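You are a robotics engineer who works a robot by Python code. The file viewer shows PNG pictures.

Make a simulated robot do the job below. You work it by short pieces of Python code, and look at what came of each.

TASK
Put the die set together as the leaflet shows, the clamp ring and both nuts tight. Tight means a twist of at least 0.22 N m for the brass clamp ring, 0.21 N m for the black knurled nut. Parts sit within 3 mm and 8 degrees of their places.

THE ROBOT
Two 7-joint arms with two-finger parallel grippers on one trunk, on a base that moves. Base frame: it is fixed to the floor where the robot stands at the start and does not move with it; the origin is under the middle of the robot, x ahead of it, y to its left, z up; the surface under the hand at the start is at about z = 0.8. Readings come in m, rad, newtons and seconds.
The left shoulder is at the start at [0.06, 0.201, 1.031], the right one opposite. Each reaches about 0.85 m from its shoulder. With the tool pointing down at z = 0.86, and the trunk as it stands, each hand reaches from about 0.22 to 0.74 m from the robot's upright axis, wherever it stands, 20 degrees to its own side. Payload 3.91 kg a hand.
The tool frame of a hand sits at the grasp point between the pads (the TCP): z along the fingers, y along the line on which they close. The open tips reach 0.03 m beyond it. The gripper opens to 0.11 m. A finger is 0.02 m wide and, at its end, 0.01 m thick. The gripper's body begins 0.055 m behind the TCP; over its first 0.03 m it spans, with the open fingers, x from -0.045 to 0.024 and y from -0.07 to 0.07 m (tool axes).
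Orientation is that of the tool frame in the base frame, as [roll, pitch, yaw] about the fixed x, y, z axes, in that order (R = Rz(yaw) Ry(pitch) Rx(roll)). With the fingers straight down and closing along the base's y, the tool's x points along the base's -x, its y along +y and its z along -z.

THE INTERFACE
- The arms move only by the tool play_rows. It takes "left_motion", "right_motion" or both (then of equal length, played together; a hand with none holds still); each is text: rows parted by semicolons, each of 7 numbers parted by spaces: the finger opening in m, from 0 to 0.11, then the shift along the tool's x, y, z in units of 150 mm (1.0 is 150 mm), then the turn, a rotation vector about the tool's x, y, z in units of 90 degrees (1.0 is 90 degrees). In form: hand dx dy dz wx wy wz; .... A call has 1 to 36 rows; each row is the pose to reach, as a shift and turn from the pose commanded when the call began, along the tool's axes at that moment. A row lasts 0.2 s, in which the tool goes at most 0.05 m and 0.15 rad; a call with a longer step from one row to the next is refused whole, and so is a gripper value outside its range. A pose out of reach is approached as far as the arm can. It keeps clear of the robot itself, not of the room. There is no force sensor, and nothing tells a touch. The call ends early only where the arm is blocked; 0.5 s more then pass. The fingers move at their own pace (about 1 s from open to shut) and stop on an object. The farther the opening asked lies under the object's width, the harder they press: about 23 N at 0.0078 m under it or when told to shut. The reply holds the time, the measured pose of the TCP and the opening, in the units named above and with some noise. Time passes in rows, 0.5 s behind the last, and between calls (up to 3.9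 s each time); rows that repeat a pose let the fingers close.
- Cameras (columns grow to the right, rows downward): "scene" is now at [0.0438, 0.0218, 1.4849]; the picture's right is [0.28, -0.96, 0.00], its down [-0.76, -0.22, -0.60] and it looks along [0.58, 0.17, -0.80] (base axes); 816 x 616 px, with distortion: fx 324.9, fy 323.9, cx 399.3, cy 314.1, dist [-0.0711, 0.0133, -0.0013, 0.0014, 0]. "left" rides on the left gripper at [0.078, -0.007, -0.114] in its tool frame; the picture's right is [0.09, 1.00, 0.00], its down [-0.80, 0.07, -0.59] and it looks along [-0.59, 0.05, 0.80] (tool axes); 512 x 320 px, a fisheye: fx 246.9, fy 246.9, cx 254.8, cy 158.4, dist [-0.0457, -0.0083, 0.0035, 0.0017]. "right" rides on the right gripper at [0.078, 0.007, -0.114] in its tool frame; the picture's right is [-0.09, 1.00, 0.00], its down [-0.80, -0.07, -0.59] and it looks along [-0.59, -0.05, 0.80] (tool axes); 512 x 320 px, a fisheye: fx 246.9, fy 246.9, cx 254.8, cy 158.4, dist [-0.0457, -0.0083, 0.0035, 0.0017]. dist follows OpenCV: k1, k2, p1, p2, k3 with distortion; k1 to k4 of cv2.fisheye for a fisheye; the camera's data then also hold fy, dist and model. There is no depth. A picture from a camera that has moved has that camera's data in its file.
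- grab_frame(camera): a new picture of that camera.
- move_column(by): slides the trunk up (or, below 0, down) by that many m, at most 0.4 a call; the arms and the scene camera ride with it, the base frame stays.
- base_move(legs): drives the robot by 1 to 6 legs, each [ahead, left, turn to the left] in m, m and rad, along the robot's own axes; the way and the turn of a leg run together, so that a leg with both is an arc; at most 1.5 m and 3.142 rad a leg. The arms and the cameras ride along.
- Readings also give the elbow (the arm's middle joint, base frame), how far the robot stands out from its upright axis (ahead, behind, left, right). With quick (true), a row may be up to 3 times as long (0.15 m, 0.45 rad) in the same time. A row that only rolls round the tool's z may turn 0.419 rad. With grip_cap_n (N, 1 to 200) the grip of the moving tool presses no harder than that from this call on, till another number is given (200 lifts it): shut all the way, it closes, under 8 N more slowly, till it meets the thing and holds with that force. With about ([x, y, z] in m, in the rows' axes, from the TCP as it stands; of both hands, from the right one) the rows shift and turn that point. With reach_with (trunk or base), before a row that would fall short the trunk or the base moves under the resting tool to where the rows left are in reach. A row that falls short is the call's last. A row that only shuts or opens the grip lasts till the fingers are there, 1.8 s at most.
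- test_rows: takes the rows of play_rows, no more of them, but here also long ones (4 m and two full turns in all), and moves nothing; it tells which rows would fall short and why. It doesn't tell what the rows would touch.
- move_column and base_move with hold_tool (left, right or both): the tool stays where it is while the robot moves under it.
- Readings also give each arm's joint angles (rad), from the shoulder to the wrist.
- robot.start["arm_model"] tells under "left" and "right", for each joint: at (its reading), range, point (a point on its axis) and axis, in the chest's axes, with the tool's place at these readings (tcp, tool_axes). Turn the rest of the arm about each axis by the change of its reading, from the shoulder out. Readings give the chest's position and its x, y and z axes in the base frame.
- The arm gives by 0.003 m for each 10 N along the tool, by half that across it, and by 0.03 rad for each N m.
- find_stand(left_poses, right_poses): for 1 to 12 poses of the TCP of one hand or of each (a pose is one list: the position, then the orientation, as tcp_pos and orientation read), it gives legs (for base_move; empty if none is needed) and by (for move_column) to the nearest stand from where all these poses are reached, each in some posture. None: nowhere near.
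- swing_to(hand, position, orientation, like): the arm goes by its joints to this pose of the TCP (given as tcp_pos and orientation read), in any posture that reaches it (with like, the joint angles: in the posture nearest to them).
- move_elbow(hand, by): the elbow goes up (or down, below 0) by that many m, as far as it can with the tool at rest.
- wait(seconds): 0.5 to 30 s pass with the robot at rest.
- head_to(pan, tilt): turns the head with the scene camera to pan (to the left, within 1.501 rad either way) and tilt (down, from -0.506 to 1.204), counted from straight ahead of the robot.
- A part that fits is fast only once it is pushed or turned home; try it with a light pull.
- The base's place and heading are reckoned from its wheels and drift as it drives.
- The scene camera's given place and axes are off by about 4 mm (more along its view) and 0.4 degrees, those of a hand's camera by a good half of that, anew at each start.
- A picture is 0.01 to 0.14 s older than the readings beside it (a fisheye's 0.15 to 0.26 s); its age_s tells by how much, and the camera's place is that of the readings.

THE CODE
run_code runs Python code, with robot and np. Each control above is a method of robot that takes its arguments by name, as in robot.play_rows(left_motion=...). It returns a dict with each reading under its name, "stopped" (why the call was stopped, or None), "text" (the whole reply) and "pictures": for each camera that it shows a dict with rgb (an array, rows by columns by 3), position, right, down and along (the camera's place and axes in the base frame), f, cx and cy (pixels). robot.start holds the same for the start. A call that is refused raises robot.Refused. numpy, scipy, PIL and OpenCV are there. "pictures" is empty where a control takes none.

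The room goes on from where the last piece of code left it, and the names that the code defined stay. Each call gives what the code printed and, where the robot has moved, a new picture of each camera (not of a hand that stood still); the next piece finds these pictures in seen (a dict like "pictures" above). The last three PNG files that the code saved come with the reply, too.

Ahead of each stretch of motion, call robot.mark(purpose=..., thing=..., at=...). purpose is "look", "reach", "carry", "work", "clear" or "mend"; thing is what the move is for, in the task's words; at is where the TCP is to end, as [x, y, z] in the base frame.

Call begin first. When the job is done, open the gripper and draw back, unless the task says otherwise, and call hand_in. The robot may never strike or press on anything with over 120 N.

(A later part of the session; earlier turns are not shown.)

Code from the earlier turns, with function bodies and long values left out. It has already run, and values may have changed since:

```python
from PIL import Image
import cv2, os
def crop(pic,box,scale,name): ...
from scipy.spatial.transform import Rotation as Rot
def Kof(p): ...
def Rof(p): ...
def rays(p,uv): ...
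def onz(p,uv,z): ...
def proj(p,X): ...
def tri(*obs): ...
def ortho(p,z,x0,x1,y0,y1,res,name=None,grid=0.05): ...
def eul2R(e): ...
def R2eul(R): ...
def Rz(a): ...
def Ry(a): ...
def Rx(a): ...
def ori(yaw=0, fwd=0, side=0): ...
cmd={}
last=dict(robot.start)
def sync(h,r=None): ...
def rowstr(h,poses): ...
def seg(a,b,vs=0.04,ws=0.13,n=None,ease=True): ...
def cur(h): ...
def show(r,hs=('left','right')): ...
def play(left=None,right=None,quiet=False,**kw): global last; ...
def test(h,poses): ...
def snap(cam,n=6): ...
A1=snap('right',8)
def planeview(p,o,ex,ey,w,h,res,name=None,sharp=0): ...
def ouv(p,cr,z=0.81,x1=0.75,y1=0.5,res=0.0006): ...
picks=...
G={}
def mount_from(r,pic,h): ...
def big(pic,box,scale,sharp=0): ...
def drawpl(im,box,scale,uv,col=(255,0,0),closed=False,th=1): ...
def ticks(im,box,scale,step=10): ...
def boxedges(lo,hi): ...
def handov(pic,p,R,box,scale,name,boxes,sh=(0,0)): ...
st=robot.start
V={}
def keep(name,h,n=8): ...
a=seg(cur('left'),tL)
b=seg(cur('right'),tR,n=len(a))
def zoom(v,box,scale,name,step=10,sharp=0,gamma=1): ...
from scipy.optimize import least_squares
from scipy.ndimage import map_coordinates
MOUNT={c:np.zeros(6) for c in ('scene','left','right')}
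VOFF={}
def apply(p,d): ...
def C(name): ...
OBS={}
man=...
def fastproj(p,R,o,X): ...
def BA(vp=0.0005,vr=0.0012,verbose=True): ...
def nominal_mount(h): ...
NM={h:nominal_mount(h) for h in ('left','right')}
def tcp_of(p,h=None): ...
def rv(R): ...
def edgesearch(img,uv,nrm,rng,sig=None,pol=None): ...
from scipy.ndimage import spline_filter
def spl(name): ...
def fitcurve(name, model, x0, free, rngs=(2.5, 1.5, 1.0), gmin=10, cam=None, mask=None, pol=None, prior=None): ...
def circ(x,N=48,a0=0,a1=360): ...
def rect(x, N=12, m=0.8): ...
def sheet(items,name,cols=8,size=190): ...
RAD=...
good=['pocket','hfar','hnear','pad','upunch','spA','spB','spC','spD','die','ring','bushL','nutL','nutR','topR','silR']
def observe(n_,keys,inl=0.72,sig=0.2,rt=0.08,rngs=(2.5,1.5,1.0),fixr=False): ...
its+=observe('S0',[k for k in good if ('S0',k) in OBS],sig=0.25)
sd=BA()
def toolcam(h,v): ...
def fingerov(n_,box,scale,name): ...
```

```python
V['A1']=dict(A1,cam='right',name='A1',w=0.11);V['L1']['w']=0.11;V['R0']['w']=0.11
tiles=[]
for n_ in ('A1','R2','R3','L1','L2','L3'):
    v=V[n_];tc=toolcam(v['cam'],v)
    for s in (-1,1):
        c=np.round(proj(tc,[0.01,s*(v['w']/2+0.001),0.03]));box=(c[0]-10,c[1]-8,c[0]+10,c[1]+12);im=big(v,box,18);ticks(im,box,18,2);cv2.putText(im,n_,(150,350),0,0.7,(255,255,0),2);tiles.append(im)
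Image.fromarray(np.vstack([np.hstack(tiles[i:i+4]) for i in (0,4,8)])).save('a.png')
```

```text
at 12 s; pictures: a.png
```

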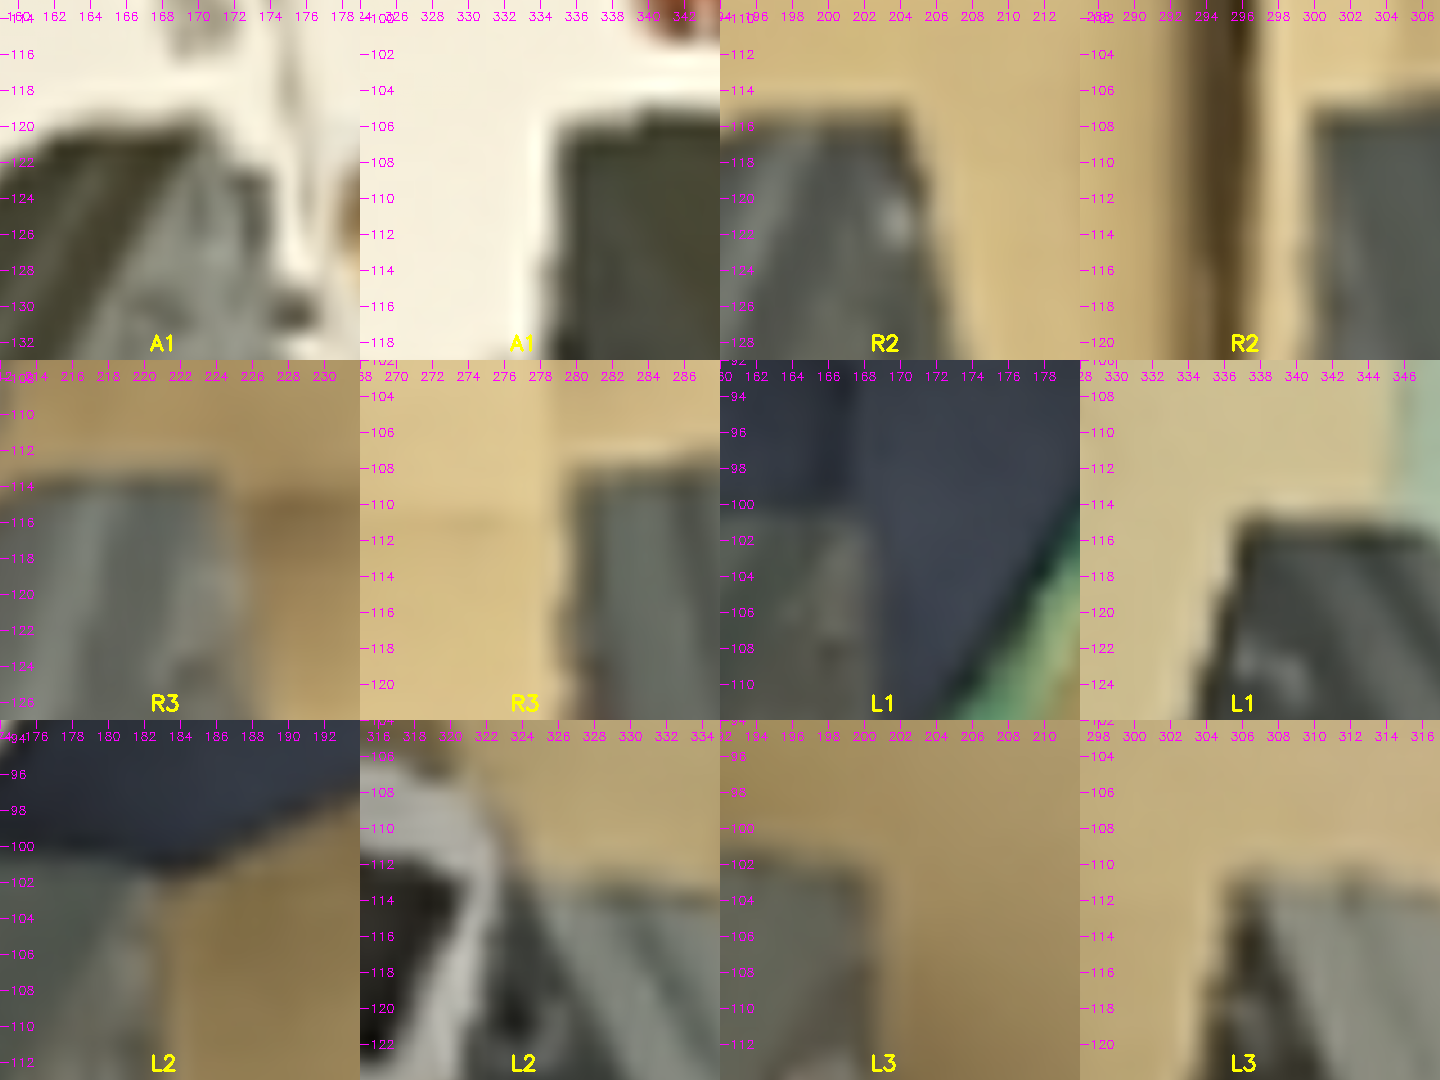

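```python
FING=[('right',0.11,(170.6,119.6),(334.8,105.6)),('right',0.06,(204.3,115.2),(299.7,107.3)),('right',0.035,(224.0,113.2),(279.6,108.3)),
('left',0.11,(168.3,100.8),(336.5,115.3)),('left',0.09,(182.6,101.5),(323.0,112.9)),('left',0.066,(200.4,102.2),(305.4,110.9))]
FP=np.array([0.01,0.03,0.001]); 
V['R0']['tcp']=(np.array(st['right_tcp_pos']),eul2R(st['right_orientation']))
V['L1']['tcp']=(np.mean([st['left_tcp_pos'],[0.3301,0.2985,1.146],[0.3319,0.299,1.1447]],0),eul2R(st['left_orientation']))
def camoff_for(v,pose):
    t,Rm=NM[v['cam']];R=Rof(v);return np.r_[R.T@(pose[0]+pose[1]@t-np.array(v['position'])),Rot.from_matrix(R.T@pose[1]@Rm).as_rotvec()]
from scipy.sparse import lil_matrix
SAMEZ=[['hfar','hnear','pocket'],['spA','spB','spC','spD'],['postL','postR'],['dow1','dow2'],['nutL','nutR']]
def BA(vp=0.0007,vr=0.0015,verbose=True):
    global FP
    views=sorted({a for a,b in OBS}); pts=sorted({b for a,b in OBS}); cams=['scene','left','right']; nv=len(views)
    x0=np.r_[np.concatenate([MOUNT[c] for c in cams]),np.concatenate([VOFF.get(v,np.zeros(6)) for v in views]),np.concatenate([G[k] for k in pts]),FP]
    D={v:(np.array([pts.index(b) for a,b in OBS if a==v]),np.array([OBS[a,b][0] for a,b in OBS if a==v]),np.array([OBS[a,b][1] for a,b in OBS if a==v]),Rof(V[v]),np.array(V[v]['position'])) for v in views}
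    sm=np.r_[[0.004]*3,[0.007]*3,([0.0022]*3+[0.004]*3)*2]
    mu=np.concatenate([camoff_for(V[v],V[v]['tcp'])/2 if 'tcp' in V[v] else np.zeros(6) for v in views])
    sv=np.concatenate([np.array([vp]*3+[vr]*3)*(0.75 if 'tcp' in V[v] else 1) for v in views])
    X0=np.array([G[k] for k in pts]); zi=[[pts.index(k) for k in g if k in pts] for g in SAMEZ]
    def f(x,raw=False):
        X=x[18+6*nv:-3].reshape(-1,3);out=[];fo=[]
        for i,v in enumerate(views):
            idx,uv,s,R,o=D[v]; d=x[6*cams.index(V[v]['cam']):][:6]+x[18+6*i:24+6*i]
            e=fastproj(V[v],R@cv2.Rodrigues(d[3:].copy())[0],o+R@d[:3],X[idx])-uv
            if raw: out.append(e); continue
            e=e/s[:,None]; n=np.linalg.norm(e,axis=1)[:,None]+1e-9
            out.append((e/n*np.sqrt(4*np.log1p(n*n/4))).ravel())
        for h,w,a,b in FING:
            t,Rm=NM[h];d=x[6*cams.index(h):][:6];q=x[-3:]
            fo.append((fastproj(V['R0'],Rm@cv2.Rodrigues(d[3:].copy())[0],t+Rm@d[:3],np.array([[q[0],-w/2-q[2],q[1]],[q[0],w/2+q[2],q[1]]]))-np.array([a,b])).ravel())
        if raw: return out,fo
        return np.r_[np.concatenate(out),np.concatenate(fo)/0.35,x[:18]/sm,(x[18:18+6*nv]-mu)/sv,(X-X0).ravel()/0.05,(x[-3:]-[0.01,0.03,0.001])/[0.0004,0.0005,0.001],np.concatenate([X[g,2]-X[g,2].mean() for g in zi if g])/0.0002]
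    s=least_squares(f,x0,x_scale=0.001,max_nfev=25); x=s.x
    cov=np.linalg.inv(s.jac.T@s.jac); sd=np.sqrt(np.diag(cov)); FP=x[-3:].copy()
    for i,c in enumerate(cams):
        MOUNT[c]=x[6*i:6*i+6].copy(); print(c,'mount mm',np.round(x[6*i:6*i+3]*1e3,2),'deg',np.round(np.degrees(x[6*i+3:6*i+6]),2),'sd',np.round(sd[6*i:6*i+6]*1e3,1))
    E,fo=f(x,True); print('finger',FP,'rms',np.std(np.concatenate(fo)))
    for i,k in enumerate(pts): G[k]=x[18+6*nv+3*i:][:3].copy()
    for i,v in enumerate(views):
        VOFF[v]=x[18+6*i:24+6*i].copy(); e=np.linalg.norm(E[i],axis=1)
        if verbose:
            ex_=''
            if 'cmd' in V[v]:
                p,R=truetcp(v); ex_='true-cmd %s %s'%(np.round((p-V[v]['cmd'][0])*1e3,1),np.round(rv(R@V[v]['cmd'][1].T),2))
            print(v,np.round(VOFF[v]*1e3,1),'n',len(e),'med %.2f'%np.median(e),[(pts[j],round(float(q),1)) for j,q,s_ in zip(D[v][0],e,D[v][2]) if q>2.5*s_],ex_)
    return {k:sd[18+6*nv+3*i:][:3] for i,k in enumerate(pts)}
def truetcp(n_): return tcp_of(apply(V[n_],VOFF.get(n_,np.zeros(6))),V[n_]['cam'])
sd=BA()
for k in G: print(k,G[k],np.round(sd[k]*1e3,1))
```

```text
scene mount mm [-2.53 -0.55 -1.55] deg [ 0.02 -0.43  0.01] sd [2.1 2.1 1.3 2.9 2.8 2. ]
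left mount mm [1.31 1.7  2.64] deg [-0.27  0.2  -0.22] sd [0.3 0.5 0.7 1.8 1.5 1.2]
right mount mm [ 1.51 -0.33 -1.62] deg [-0.15 -0.07  0.05] sd [0.3 0.5 0.8 1.9 1.5 1.2]
finger [0.0099 0.03   0.001 ] rms 0.3350711058875262
L1 [-0.2  0.2 -0.5  0.2 -0.8  2.2] n 25 med 0.18 [('upunch', 0.5)] 
L2 [-0.4  0.8 -0.2 -0.8 -0.4 -1.3] n 12 med 0.07 [] true-cmd [-1.2 -1.5  0.9] [ 0.1  -0.27  0.18]
L3 [-0.2  0.3  0.4 -1.8  0.3  0.8] n 9 med 0.11 [] true-cmd [-0.5 -1.   1.2] [-0.06 -0.19  0.07]
R0 [ 0.1 -0.2 -0.  -0.2 -0.3  0.1] n 30 med 0.21 [] 
R2 [-0.9 -0.5  0.6 -1.7  0.8  1.2] n 12 med 0.08 [] true-cmd [-0.3  2.3  1.9] [ 0.01  0.09 -0.19]
R3 [ 0.8 -1.4  0.3  1.1  1.3 -1.5] n 11 med 0.12 [] true-cmd [-0.6  2.   2.2] [-0.16 -0.09 -0.09]
S0 [-0.1 -0.  -0.   0.  -0.3  0. ] n 30 med 0.23 [] 
pocket [0.4339 0.1226 0.836 ] [0.6 0.4 0.9]
hfar [0.4673 0.129  0.8363] [0.6 0.4 0.9]
hnear [0.4007 0.1159 0.8362] [0.6 0.4 0.9]
postL [0.4202 0.1936 0.983 ] [0.6 0.6 1.1]
postR [0.4482 0.0518 0.983 ] [0.7 0.9 1.1]
pad [0.5592 0.2372 0.8265] [0.6 0.4 1. ]
dow1 [ 0.5696 -0.0494  0.8581] [0.8 0.5 1.6]
dow2 [ 0.5772 -0.0889  0.8581] [0.9 0.5 1.6]
rod [ 0.5821 -0.1259  0.8981] [1.8 1.1 2.8]
upunch [ 0.5933 -0.1721  0.8554] [0.8 0.6 1.3]
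spA [0.557  0.0384 0.8561] [0.6 0.4 1. ]
spB [ 0.6316 -0.0976  0.8561] [0.8 0.5 1. ]
spC [ 0.5    -0.2043  0.8561] [0.7 0.6 1. ]
spD [0.5549 0.4113 0.8561] [0.7 0.7 1. ]
die [0.5461 0.3389 0.8379] [0.7 0.5 1.2]
ring [0.4832 0.2903 0.8331] [0.7 0.5 1.1]
bushL [0.4119 0.2913 0.8352] [0.6 0.4 1.2]
lpunch [0.3869 0.3468 0.8654] [1.3 1.3 3.5]
nutL [0.3379 0.4086 0.8257] [0.7 0.7 1. ]
nutR [0.5931 0.1141 0.8257] [0.6 0.4 1. ]
bplate [ 0.494  -0.0777  0.8163] [1.  0.9 2. ]
bp1 [ 0.5204 -0.0968  0.824 ] [1.3 1.1 3.5]
bp2 [ 0.4676 -0.0578  0.8201] [2.6 1.7 4.7]
cornerFL [0.2849 0.4684 0.8088] [1.8 3.4 5.7]
cornerFR [ 0.4281 -0.2548  0.8099] [2.8 3.4 5.8]
peg1 [0.4521 0.4531 0.816 ] [3.2 3.7 6.1]
peg2 [0.4646 0.3953 0.8141] [3.  2.9 5.6]
peg4 [0.364  0.4359 0.8153] [2.2 3.2 5.6]
topR [0.6854 0.0887 0.8375] [1.1 0.7 1.4]
silR [0.6367 0.3333 0.8379] [0.9 0.6 1.2]
boss [0.6244 0.4029 0.8422] [3.9 3.5 4.9]
at 12 s; pictures: none, as the robot has not moved
```

```python
BETA=11.15
def overlay(n_,curves,box,scale,name=None,gamma=0.8,cam=None,step=10):
    im=big(V[n_],box,scale); im=np.ascontiguousarray((255*(im/255.)**gamma).astype(np.uint8)); ticks(im,box,scale,step); p=cam or C(n_)
    cols=[(0,255,255),(255,0,255),(0,255,0),(255,255,0),(80,120,255),(255,60,60)]
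    for i,X in enumerate(curves):
        for q in proj(p,X).reshape(-1,2):
            if abs(q).max()<2000: cv2.circle(im,tuple(((q-box[:2])*scale*16).round().astype(int).tolist()),16,cols[i%6],-1,cv2.LINE_AA,4)
    if name: Image.fromarray(im).save(name)
    return im
def arcfacing(n_,c,half=60,away=False):
    o=C(n_)['position'];a=np.degrees(np.arctan2(o[1]-c[1],o[0]-c[0]))+(180 if away else 0);return lambda x:circ(x,30,a-half,a+half)
for n_,k in [('L3','pad'),('L2','pad'),('R3','pad'),('R3','spA'),('L3','die'),('R3','nutR'),('L1','spD')]:
    fr=fitcurve(n_,arcfacing(n_,G[k]),[*G[k][:2],0.810,RAD[k]],[2]); print(n_,k,'bottom z',fr['x'][2],fr['inl'])
for z0 in (0.828,0.831):
    fr=fitcurve('L3',arcfacing('L3',G['pocket'],50,True),[*G['pocket'][:2],z0,0.0207],[2],rngs=(1.5,1),gmin=4);print('pocket floor',fr['x'][2],fr['inl'])
for k in ('dow1','dow2','rod'):
    for z0 in (0.826,0.83):
        fr=fitcurve('R3',arcfacing('R3',G[k],110),[*G[k][:2],z0,0.005 if k!='rod' else 0.003],[2,3],rngs=(1.5,1));print(k,'rack hole',fr['x'],fr['inl'])
a=overlay('L3',[circ([*G['pocket'],0.021])[0],circ([*G['pocket'][:2],0.830,0.021])[0]],(45,20,115,90),10)
b=overlay('R3',[circ([*G[k],0.004],24)[0] for k in ('dow1','dow2')]+[circ([*G[k][:2],0.828,0.005],24)[0] for k in ('dow1','dow2')],(195,70,265,140),10)
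Image.fromarray(np.hstack([a,b])).save('a.png')
```

```text
L3 pad bottom z 0.8124940698119354 1.0
L2 pad bottom z 0.813868456223896 0.9666666666666667
R3 pad bottom z 0.8125338495794241 0.9333333333333333
R3 spA bottom z 0.8118437063102055 0.8
L3 die bottom z 0.8071394915913326 0.8333333333333334
R3 nutR bottom z 0.8106558820322409 0.9
L1 spD bottom z 0.8131677612833551 1.0
pocket floor 0.8279010368566353 0.8333333333333334
pocket floor 0.8328415512100205 0.43333333333333335
dow1 rack hole [ 0.5696 -0.0494  0.8292  0.0043] 0.8333333333333334
dow1 rack hole [ 0.5696 -0.0494  0.8293  0.0043] 0.8666666666666667
dow2 rack hole [ 0.5772 -0.0889  0.8313  0.0051] 0.9666666666666667
dow2 rack hole [ 0.5772 -0.0889  0.8313  0.0052] 0.9666666666666667
Traceback (most recent call last):
  File "code21", line 19, in <module>
    fr=fitcurve('R3',arcfacing('R3',G[k],110),[*G[k][:2],z0,0.005 if k!='rod' else 0.003],[2,3],rngs=(1.5,1));print(k,'rack hole',fr['x'],fr['inl'])
                                                                                                                                  ~~^^^^^
TypeError: 'NoneType' object is not subscriptable
at 12 s; pictures: none, as the robot has not moved
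```

```python
ZB=0.812
def rebase(h,dp,dr):
    cmd[h]['p']=cmd[h]['p']+np.array(dp)*1e-3; cmd[h]['R']=Rot.from_rotvec(np.radians(dr)).as_matrix()@cmd[h]['R']
rebase('left',(-0.7,-1.2,1.1),(0,-0.2,0.1)); rebase('right',(-0.5,2.1,2.1),(-0.07,0,-0.14))
for v in V.values(): v.pop('cmd',None)
gL=(np.array([*G['pad'][:2],0.8505]),ori(-34),0.056); gR=(np.array([*G['dow1'][:2],0.871]),ori(BETA),0.024)
robot.mark(purpose='reach',thing='red pad and dowel pin',at=list(map(float,gL[0])))
r=play(left=seg(cur('left'),gL,n=4),right=seg(cur('right'),gR,n=4))
keep('L4','left');keep('R4','right')
zoom(V['R4'],(190,60,320,185),7,'a.png'); zoom(V['L4'],(170,50,340,185),7,'b.png')
```

```text
left t=14.3 pos [0.5587 0.237  0.851 ] err mm [-0.5 -0.2  0.5] rot err deg [-0.03  0.23 -0.07] w 0.0562 q [ 0.09  0.83  0.08  1.4  -0.5   0.96 -0.34]
right t=14.3 pos [ 0.5708 -0.0511  0.8698] err mm [ 1.2 -1.7 -1.2] rot err deg [0.26 0.34 0.17] w 0.0244 q [-0.41  1.01 -0.2   1.23 -0.19  1.03  0.2 ]
at 14 s; pictures: scene, right, left, a.png, b.png
```

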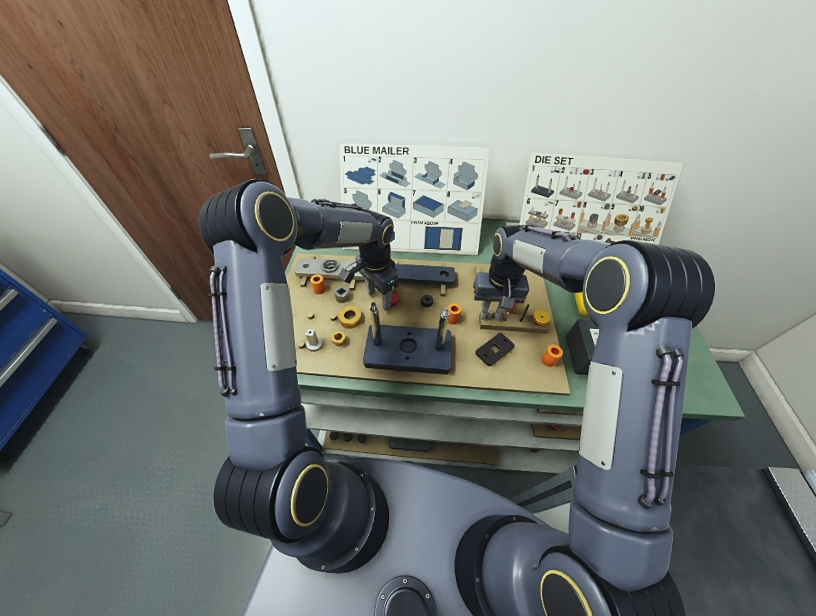

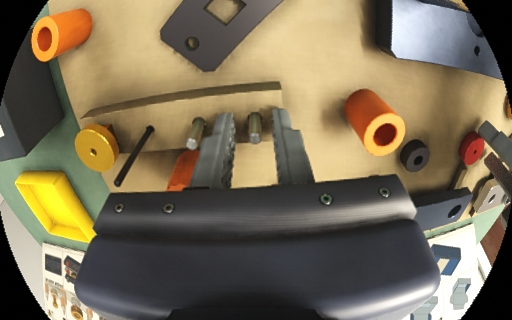

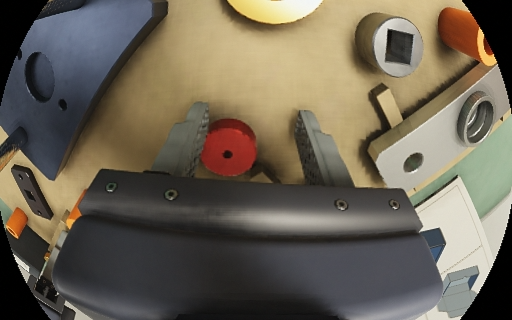

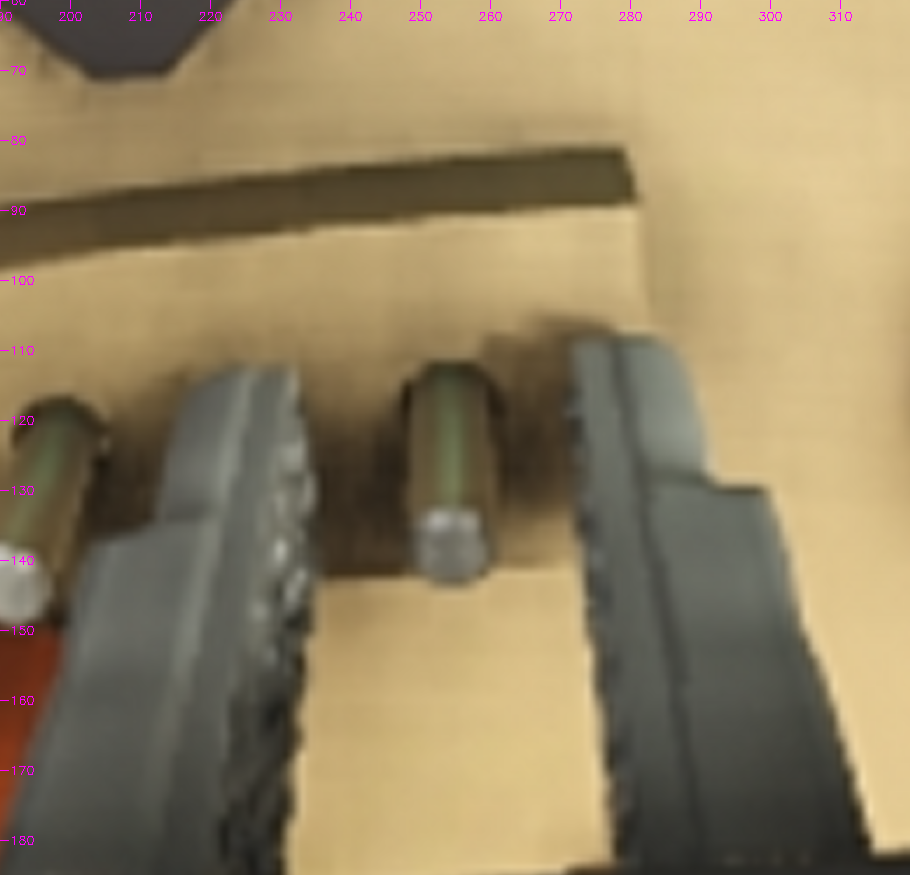

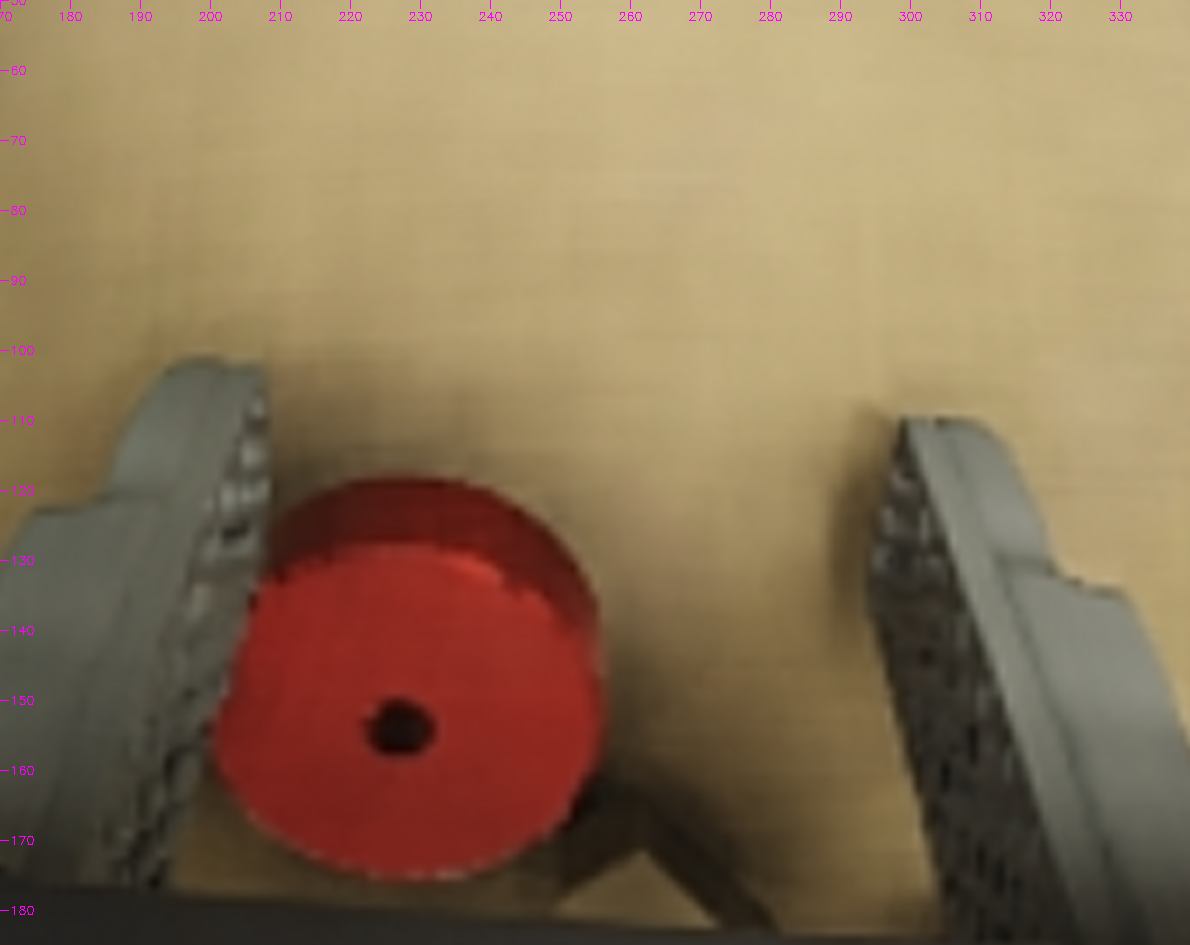

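```python
G['pad0']=G['pad'].copy()
for key in [k for k in OBS if k[1]=='pad']: OBS[(key[0],'pad0')]=OBS.pop(key)
RAD['pad0']=0.02
def localize(n_,keys=None,**kw):
    # camera pose of one view from mapped features
    v=V[n_]; mu=camoff_for(v,v['tcp'])/2 if 'tcp' in v else np.zeros(6)
    VOFF.setdefault(n_,mu.copy()); R=Rof(v);o=np.array(v['position'])
    for it in range(2):
        its=observe(n_,keys,**kw) if keys else []
        ks=[b for a,b in OBS if a==n_]
        if not ks: print('no features'); break
        X=np.array([G[k] for k in ks]);uv=np.array([OBS[n_,k][0] for k in ks]);s=np.array([OBS[n_,k][1] for k in ks])
        def f(z):
            d=MOUNT[v['cam']]+z;e=(fastproj(v,R@cv2.Rodrigues(d[3:].copy())[0],o+R@d[:3],X)-uv)/np.hypot(s,0.15)[:,None]
            n=np.linalg.norm(e,axis=1)[:,None]+1e-9
            return np.r_[(e/n*np.sqrt(4*np.log1p(n*n/4))).ravel(),(z-mu)/([0.0006]*3+[0.0012]*3)]
        VOFF[n_]=least_squares(f,VOFF[n_],x_scale=0.001).x
    if ks: print(n_,'res px',{k:round(float(np.linalg.norm(proj(C(n_),G[k])-OBS[n_,k][0])),2) for k in ks})
    if 'cmd' in v:
        p,Rt=truetcp(n_); print(n_,'true',p,'true-cmd mm',np.round((p-v['cmd'][0])*1e3,2),'deg',np.round(rv(Rt@v['cmd'][1].T),2))
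    return its
i1=localize('L4',['die','silR','hfar','pocket','spD','ring','hnear'],inl=0.55)
i2=localize('R4',['spA','spC','upunch','nutR','hfar','spB'],inl=0.6)
G['pad']=onz(C('L4'),(227,154),G['pad0'][2])
fr=fitcurve('L4',circ,[*G['pad'],0.02],[0,1,3]);print('pad L4',fr['x'],fr['inl'],G['pad']);i1.append(('L4','pad',fr)); G['pad']=fr['x'][:3]
fr=fitcurve('R4',circ,[*G['pad'],0.02],[0,1,3]);print('pad R4',fr['x'],fr['inl']);i1.append(('R4','pad',fr))
sheet(i1+i2,'a.png')
def intool(n_,X):
    p,R=truetcp(n_); return (np.array(X)-p)@R
print('pad in tool',intool('L4',G['pad']))
d=onz(C('R4'),(254.5,138),0.858);print('dowel',d,intool('R4',d), tri((C('R4'),(254.5,138)),(C('R3'),(256.2,104.4)),(C('R2'),OBS['R2','dow1'][0])))
```

```text
L4 res px {'die': 0.38, 'silR': 0.22, 'hfar': 0.12, 'pocket': 0.2, 'hnear': 0.86}
L4 true [0.5584 0.2361 0.8504] true-cmd mm [-0.82 -1.1  -0.07] deg [-0.08  0.15 -0.02]
R4 res px {'spA': 0.3, 'spC': 0.1, 'upunch': 0.04, 'nutR': 0.31, 'hfar': 0.08}
R4 true [ 0.57   -0.051   0.8699] true-cmd mm [ 0.39 -1.58 -1.1 ] deg [0.2  0.38 0.2 ]
pad L4 [0.57   0.2099 0.8265 0.0202] 0.5625 [0.5706 0.2096 0.8265]
pad R4 [0.5704 0.2095 0.8265 0.02  ] 0.7291666666666666
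pad in tool [-0.0243 -0.0152  0.024 ]
dowel [ 0.5697 -0.0498  0.858 ] [0.     0.0012 0.0119] (array([ 0.5697, -0.0495,  0.8578]), [0.3, 0.3, 0.3])
at 14 s; pictures: a.png
```

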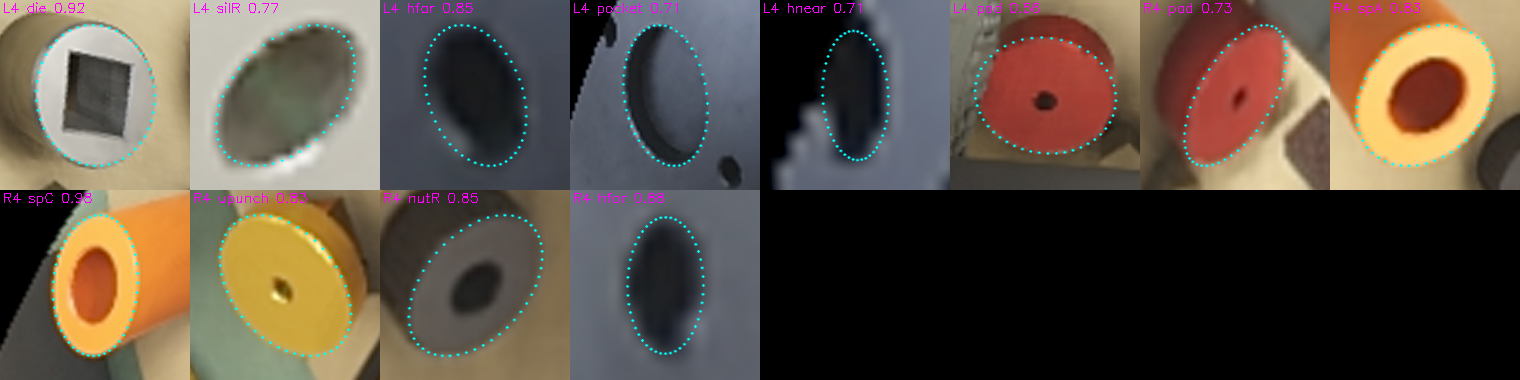

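```python
G['pad']=np.array([0.5702,0.2097,0.8265])
def shift(h,d=(0,0,0),tool=False,g=None,R=None):
    p,R0_,g0=cur(h); return (p+(R0_@np.array(d) if tool else np.array(d)),R0_ if R is None else R,g0 if g is None else g)
d=intool('L4',G['pad'])
robot.mark(purpose='mend',thing='red pad',at=[0.5702,0.2097,0.8505])
a=[shift('left',(-0.002,d[1]*0.7,0),True),shift('left',(d[0]*0.45,d[1],0),True),shift('left',(d[0],d[1],0),True)]
r=play(left=a,right=[shift('right',(0,0.0012,-0.0005),True)]*3)
keep('L5','left');keep('R5','right')
i1=localize('L5',['die','silR','hfar','pocket'],inl=0.55);i2=localize('R5',['spA','spC','upunch','nutR','hfar'],inl=0.6)
fr=fitcurve('L5',circ,[*G['pad'],0.02],[0,1,3]);print('pad',fr['x'],fr['inl'],intool('L5',fr['x'][:3]))
print('dowel',intool('R5',G['dow1']))
```

```text
left t=15.4 pos [0.5714 0.2115 0.8511] err mm [0.3 0.7 0.6] rot err deg [ 0.    0.07 -0.07] w 0.0557 q [ 0.04  0.88  0.08  1.34 -0.5   0.99 -0.3 ]
right t=15.4 pos [ 0.5708 -0.0507  0.8701] err mm [ 1.4 -2.5 -1.4] rot err deg [0.26 0.34 0.17] w 0.0244 q [-0.41  1.01 -0.2   1.23 -0.19  1.03  0.2 ]
L5 res px {'hfar': 0.24, 'pocket': 0.34}
L5 true [0.5699 0.2122 0.8505] true-cmd mm [-1.16  1.37 -0.  ] deg [ 0.11  0.09 -0.09]
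R5 res px {'spA': 0.25, 'spC': 0.11, 'upunch': 0.05, 'nutR': 0.21, 'hfar': 0.08}
R5 true [ 0.5701 -0.0505  0.8703] true-cmd mm [ 0.77 -2.25 -1.24] deg [0.18 0.38 0.22]
pad [0.5711 0.211  0.8265 0.0202] 0.6666666666666666 [-0.0017 -0.0004  0.024 ]
dowel [0.0002 0.0011 0.0122]
at 15 s; pictures: scene, left
```

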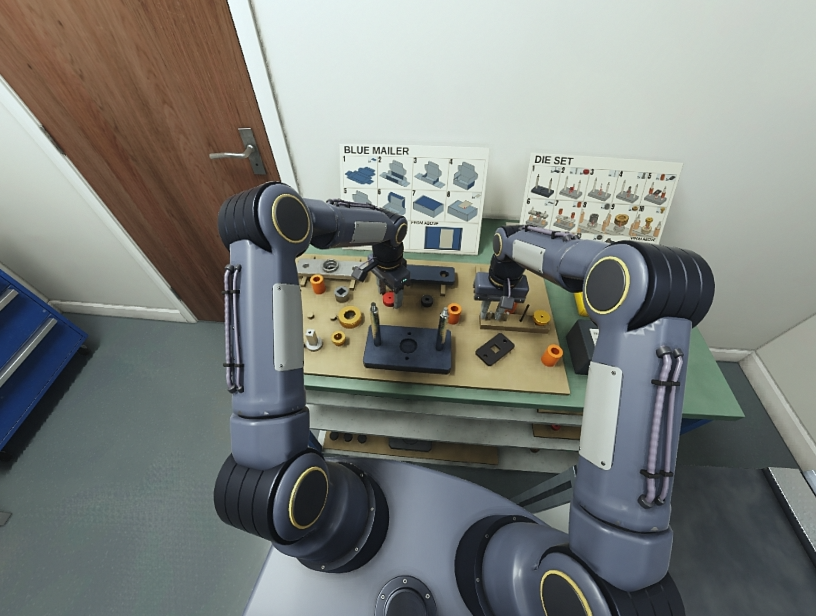

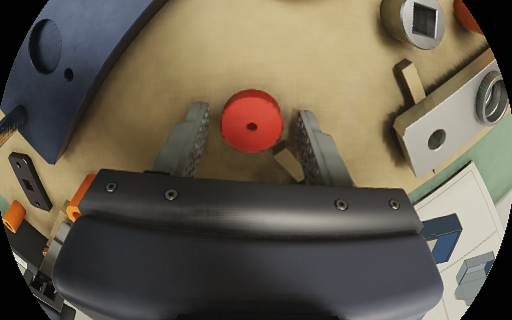

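```python
def flow(a,b,uv):
    g0=cv2.cvtColor(V[a]['rgb'],cv2.COLOR_RGB2GRAY);g1=cv2.cvtColor(V[b]['rgb'],cv2.COLOR_RGB2GRAY);u0=np.array(uv,np.float32)
    t,st_,_=cv2.calcOpticalFlowPyrLK(g0,g1,u0.reshape(-1,1,2),None,winSize=(17,17),maxLevel=1,criteria=(3,50,1e-4));return t.reshape(-1,2)-u0
print(flow('R4','R5',[(254,138),(384,135),(414,157),(94,151),(192,44),(120,182)]))
print(V['R4']['position'],V['R5']['position'],V['R4']['along'],V['R5']['along']); print(last['text'])
```

```text
[[-0.999  -0.3943]
 [-1.0948 -0.0004]
 [-0.3963 -0.0572]
 [-0.2579 -0.5538]
 [-0.5369 -0.3753]
 [-0.5538 -0.813 ]]
[ 0.4939 -0.0589  0.9841] [ 0.4941 -0.0584  0.9844] [ 0.5861  0.0695 -0.8072] [ 0.5859  0.0694 -0.8073]
time: 15.4
left_tcp_pos: [0.5714, 0.2115, 0.8511]
left_orientation: [-3.141, -0.001, 2.547]
left_gripper_width: 0.0557
left_joint angles: [0.044, 0.876, 0.077, 1.342, -0.501, 0.986, -0.297]
left_elbow: [0.317, 0.2838, 1.2276]
right_tcp_pos: [0.5708, -0.0507, 0.8701]
right_orientation: [3.136, -0.005, -2.944]
right_gripper_width: 0.0244
right_joint angles: [-0.408, 1.011, -0.199, 1.227, -0.188, 1.026, 0.202]
right_elbow: [0.3228, -0.1558, 1.2392]
left joints allow a turn about the tool's z of: [2.967, -4.189]
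right joints allow a turn about the tool's z of: [3.316, -3.665]
trunk travel left (down, up): [-0.475, 0.115]
robot x, y, heading: [0.0004, 0.0019, 0.002]
stands out: [0.623, 0.287, 0.355, 0.293]
chest position: [0.002, 0.0007, 1.0321]
chest axes: [[1.0, 0.0001, -0.0028], [-0.0001, 1.0, -0.0005], [0.0028, 0.0005, 1.0]]
head pan, tilt: [0.283, 0.92]
at 15 s; pictures: none, as the robot has not moved
```

```python
robot.mark(purpose='reach',thing='red pad and dowel pin',at=list(map(float,cmd['left']['p'])))
a=shift('left',(-0.0017,0,0),True,g=0.05); b=shift('right',(0,0.0005,0),True,g=0.018)
r=play(left=[a,(a[0],a[1],0.0)],right=[b,(b[0],b[1],0.0)])
keep('L6','left');keep('R6','right')
localize('L6',['silR','hfar','pocket'],inl=0.55);localize('R6',['spA','spC','upunch','nutR','hfar'],inl=0.6)
fr=fitcurve('L6',circ,[*G['pad'],0.02],[0,1,3]);print('pad',fr['x'],fr['inl'],intool('L6',fr['x'][:3]))
a=overlay('L6',[fr and circ(fr['x'])[0]],(205,75,305,175),7);b=overlay('R6',[circ([*G['dow1'],0.004],24)[0]],(205,75,305,175),7);Image.fromarray(np.hstack([a,b])).save('a.png')
```

```text
left t=16.4 pos [0.5727 0.209  0.8511] err mm [ 0.2 -0.9  0.6] rot err deg [-0.09  0.13 -0.07] w 0.0394 q [ 0.04  0.88  0.08  1.33 -0.5   0.99 -0.3 ]
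right t=16.4 pos [ 0.5692 -0.0492  0.8703] err mm [-0.1 -1.5 -1.2] rot err deg [ 0.17 -0.08  0.23] w 0.0068 q [-0.41  1.01 -0.2   1.24 -0.19  1.02  0.21]
L6 res px {'silR': 0.14, 'pocket': 0.08}
L6 true [0.573  0.209  0.8504] true-cmd mm [ 0.49 -0.94 -0.05] deg [-0.05  0.14 -0.09]
R6 res px {'spA': 0.11, 'spC': 0.11, 'upunch': 0.12, 'nutR': 0.44, 'hfar': 0.17}
R6 true [ 0.5693 -0.0495  0.8707] true-cmd mm [ 0.01 -1.73 -0.81] deg [ 0.19 -0.08  0.24]
pad [0.5705 0.2106 0.8265 0.02  ] 0.6458333333333334 [0.0029 0.0001 0.024 ]
at 16 s; pictures: scene, right, left, a.png
```

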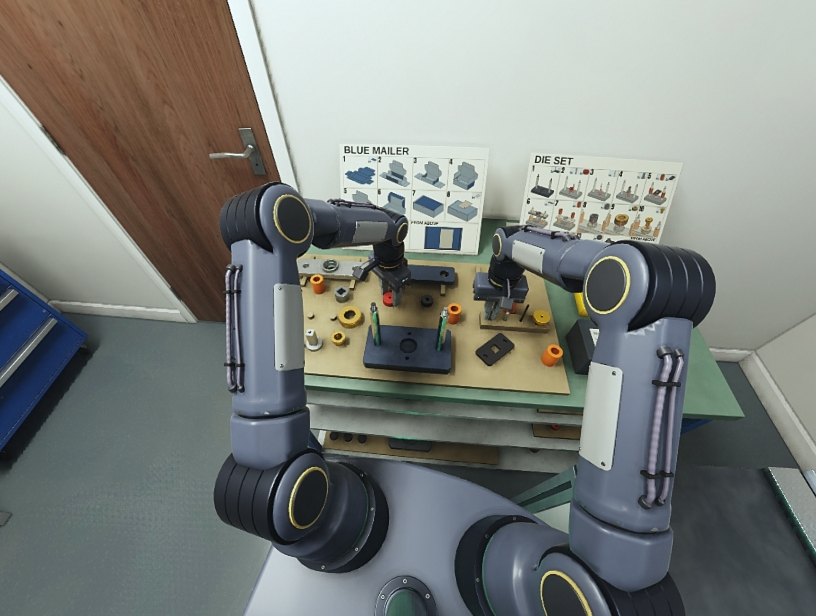

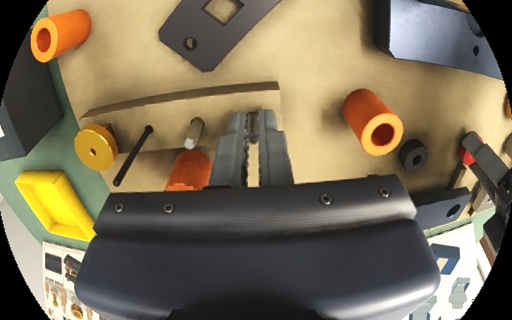

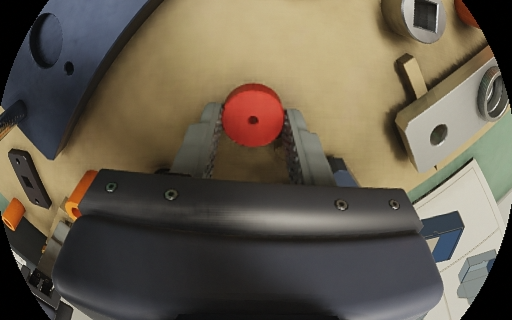

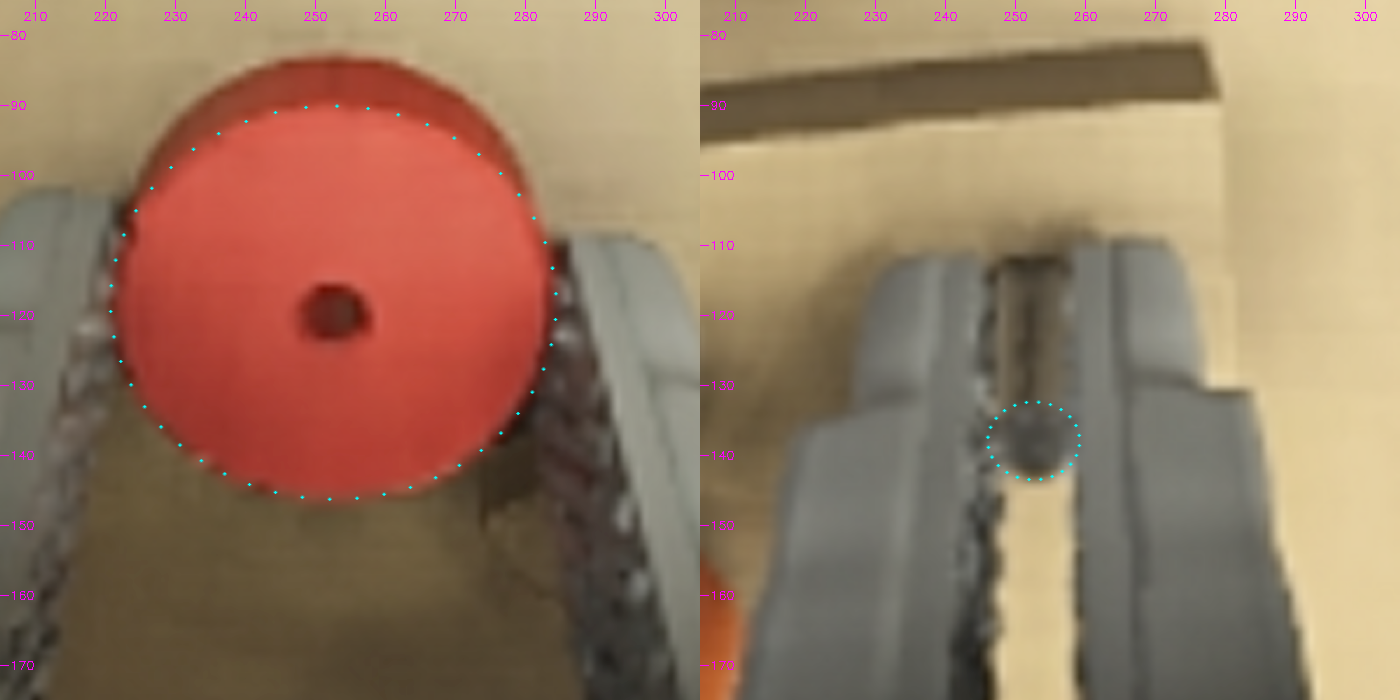

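```python
HELD={'left':np.array([0.0029,0.0,0.024]),'right':np.array([-0.0003,0,0.0127])}
print(intool('R6',G['dow1']))
def path(start,wps,vs=0.04,ws=0.13,n=None,blend=0.015,endslow=True):
    # flowing path through waypoints: rounded corners, eased ends
    pts=[start]+list(wps); dense=[pts[0]]
    for a,b in zip(pts[:-1],pts[1:]):
        L=max(np.linalg.norm(np.array(b[0])-a[0]),np.linalg.norm(Rot.from_matrix(a[1].T@b[1]).as_rotvec())*vs/ws,abs(b[2]-a[2])*0.5,1e-3)
        dense+=seg(a,b,n=max(2,int(np.ceil(L/0.001))),ease=False)
    Pp=np.array([d[0] for d in dense]); k=int(blend/0.001)
    if k>0 and len(Pp)>3:
        Q=Pp.copy()
        for i in range(len(Pp)):
            m=min(k,i,len(Pp)-1-i); Q[i]=Pp[i-m:i+m+1].mean(0)
        Pp=Q
    ds=np.array([max(np.linalg.norm(Pp[i+1]-Pp[i])/vs,np.linalg.norm(cv2.Rodrigues(dense[i][1].T@dense[i+1][1])[0])/ws,abs(dense[i+1][2]-dense[i][2])/0.03,1e-6) for i in range(len(Pp)-1)])
    S=np.r_[0,np.cumsum(ds)]; need=S[-1]
    if n is None: n=int(np.ceil(need+(1.5 if need>1.5 else 0)))
    w=np.ones(n)
    if n>2: w[0]=0.5; w[-1]=0.5
    if n>4 and endslow: w[-2]=0.7; w[-1]=0.3
    s=np.cumsum(w)/w.sum()*need; idx=np.clip(np.searchsorted(S,s-1e-9),0,len(S)-1); idx[-1]=len(S)-1
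    return [(Pp[i],dense[i][1],dense[i][2]) for i in idx]
def both(lw,rw,**kw):
    a=path(cur('left'),lw,**kw);b=path(cur('right'),rw,**kw);n=max(len(a),len(b))
    return dict(left=path(cur('left'),lw,n=n,**kw),right=path(cur('right'),rw,n=n,**kw))
def over(h,xy,z,R,g=0.0):
    # TCP pose that puts the held part's axis over xy, TCP at height z
    o=R@HELD[h]; return (np.array([xy[0]-o[0],xy[1]-o[1],z]),R,g)
RL=ori(-34); pl=cur('left')[0]; pr=cur('right')[0]
lw=[(np.r_[pl[:2],0.90],RL,0),(np.array([0.52,0.175,0.95]),RL,0),over('left',G['pocket'],0.95,RL),over('left',G['pocket'],0.882,RL)]
rw=[(np.r_[pr[:2],0.92],ori(BETA),0),(np.array([0.52,-0.07,0.955]),ori(BETA),0)]
test('left',lw)
robot.mark(purpose='carry',thing='red pad',at=list(map(float,lw[-1][0])))
r=play(**both(lw,rw))
keep('L7','left');keep('R7','right');
```

```text
[-0.0003 -0.      0.0126]
every row is in reach
left t=18.7 pos [0.4365 0.1205 0.8845] err mm [ 0.2 -0.5  2.5] rot err deg [-0.09  0.13 -0.07] w 0.0394 q [-0.17  0.62  0.1   1.87 -0.56  0.83  0.08]
right t=18.7 pos [ 0.5197 -0.0715  0.9536] err mm [-0.3 -1.5 -1.4] rot err deg [0.15 0.03 0.23] w 0.0068 q [-0.48  0.74 -0.21  1.43 -0.21  1.1   0.22]
at 19 s; pictures: scene, right, left
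```

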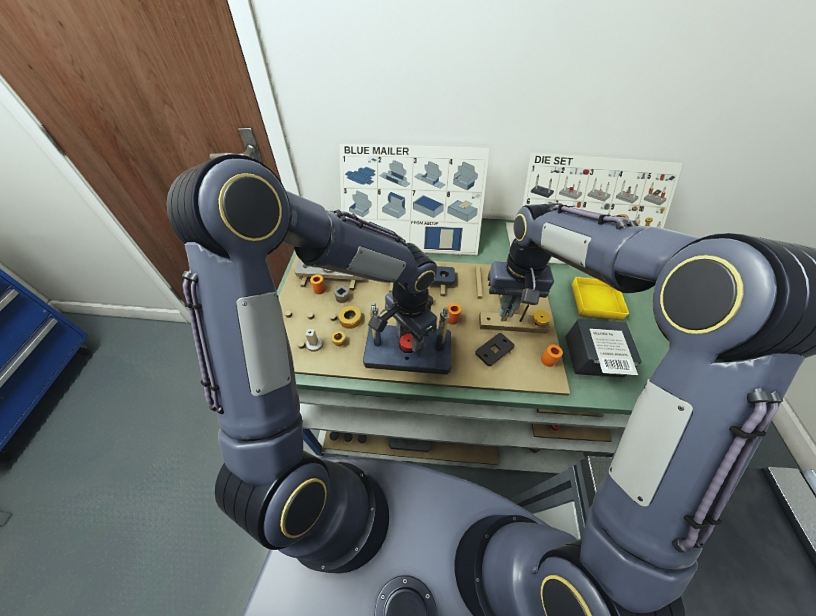

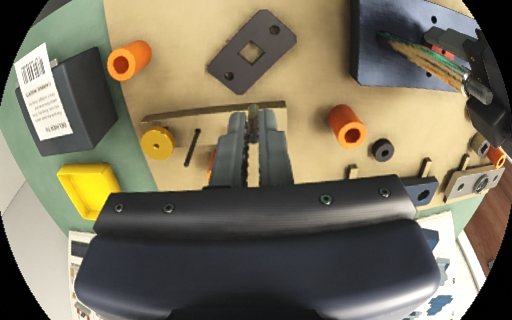

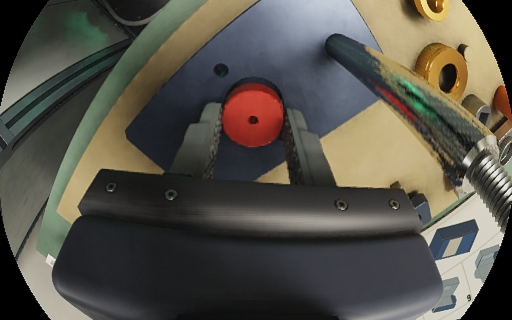

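```python
i1=localize('L7',['hnear','ring','bushL'],inl=0.55)
fp=fitcurve('L7',arcfacing('L7',G['pocket'],70),[*G['pocket'],0.021],[0,1],rngs=(2,1.2,1),gmin=4);print('pocket',fp['x'],fp['inl'],G['pocket'])
p,R=truetcp('L7');X=p+R@HELD['left']
fr=fitcurve('L7',circ,[*X,0.02],[0,1]);print('pad',fr['x'],fr['inl'],intool('L7',fr['x'][:3]))
overlay('L7',[circ([*G['pocket'],0.021],90)[0],circ(fr['x'],90)[0],circ([*G['hnear'],0.0045])[0],circ([*fr['x'][:2],fr['x'][2]-0.0145,0.02],90)[0]],(200,50,310,160),9,'a.png',gamma=0.6);
```

```text
L7 res px {'ring': 0.16}
L7 true [0.4362 0.1196 0.8836] true-cmd mm [-0.13 -1.36  1.6 ] deg [-0.06  0.18 -0.04]
pocket [0.4338 0.1219 0.836  0.021 ] 0.8666666666666667 [0.4339 0.1226 0.836 ]
pad [0.4338 0.1212 0.8596 0.02  ] 0.6875 [0.0028 0.0001 0.024 ]
at 19 s; pictures: a.png
```

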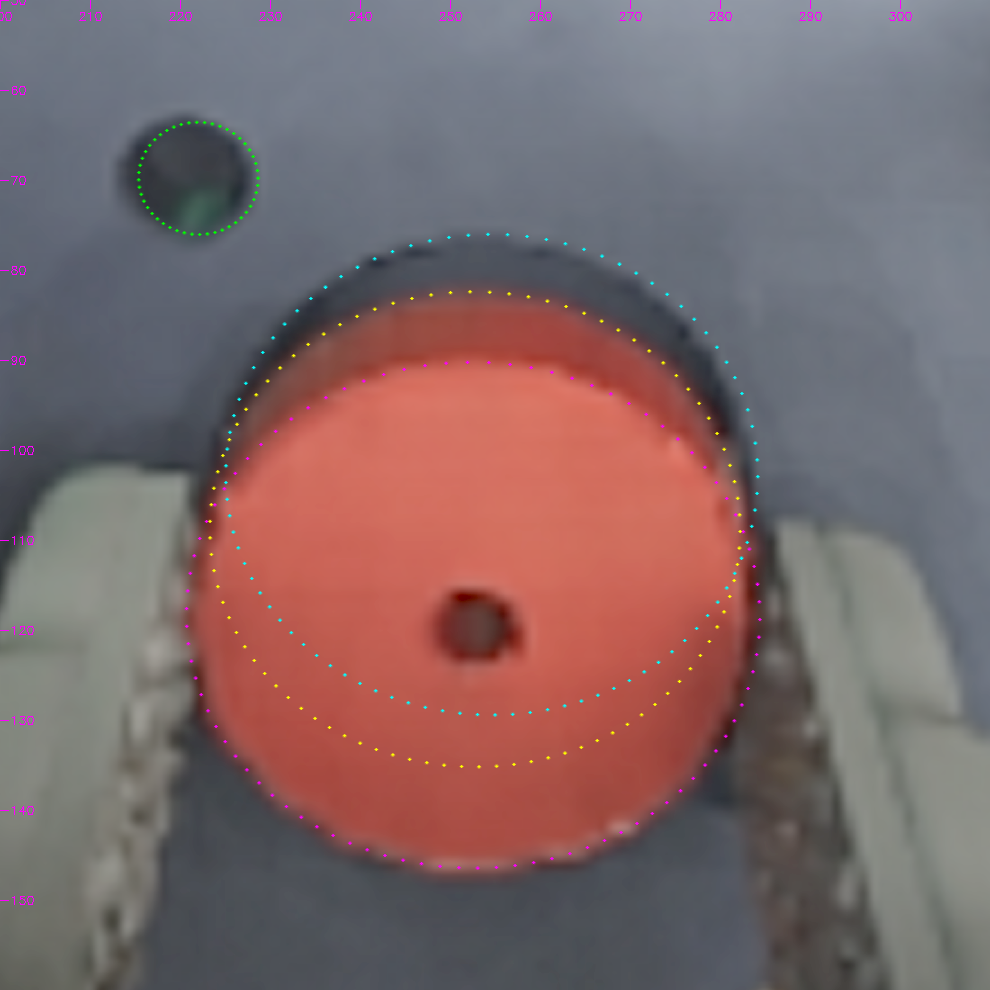

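```python
p=cur('left')[0]
robot.mark(purpose='carry',thing='red pad',at=[float(p[0]),float(p[1]),0.8665])
q=p+[0,0.0005,0]
r=play(left=[(np.r_[q[:2],z],RL,0) for z in (0.878,0.874,0.870,0.8675,0.866)])
keep('L8','left')
RAD['hnear']=RAD['hfar']=0.0047
i1=localize('L8',['hnear','ring','bushL'],inl=0.55)
p,R=truetcp('L8');X=p+R@HELD['left']
fr=fitcurve('L8',circ,[*X,0.02],[0,1]);print('pad',fr['x'],fr['inl'],intool('L8',fr['x'][:3]))
overlay('L8',[circ([*G['pocket'],0.021],90)[0],circ(fr['x'],90)[0],circ([*G['hnear'],0.0045])[0]],(200,50,310,160),9,'a.png',gamma=0.6);
```

```text
left t=20.1 pos [0.4351 0.1228 0.8717] err mm [-1.2  1.3  5.7] rot err deg [-0.07  0.46 -0.07] w 0.0395 q [-0.16  0.65  0.09  1.87 -0.56  0.8   0.08]
L8 res px {'hnear': 0.14, 'ring': 0.19}
L8 true [0.436  0.1215 0.872 ] true-cmd mm [-0.29  0.06  5.97] deg [-0.11  0.44 -0.11]
pad [0.4329 0.1231 0.848  0.02  ] 0.2708333333333333 [ 0.0033 -0.0003  0.024 ]
at 20 s; pictures: scene, left, a.png
```

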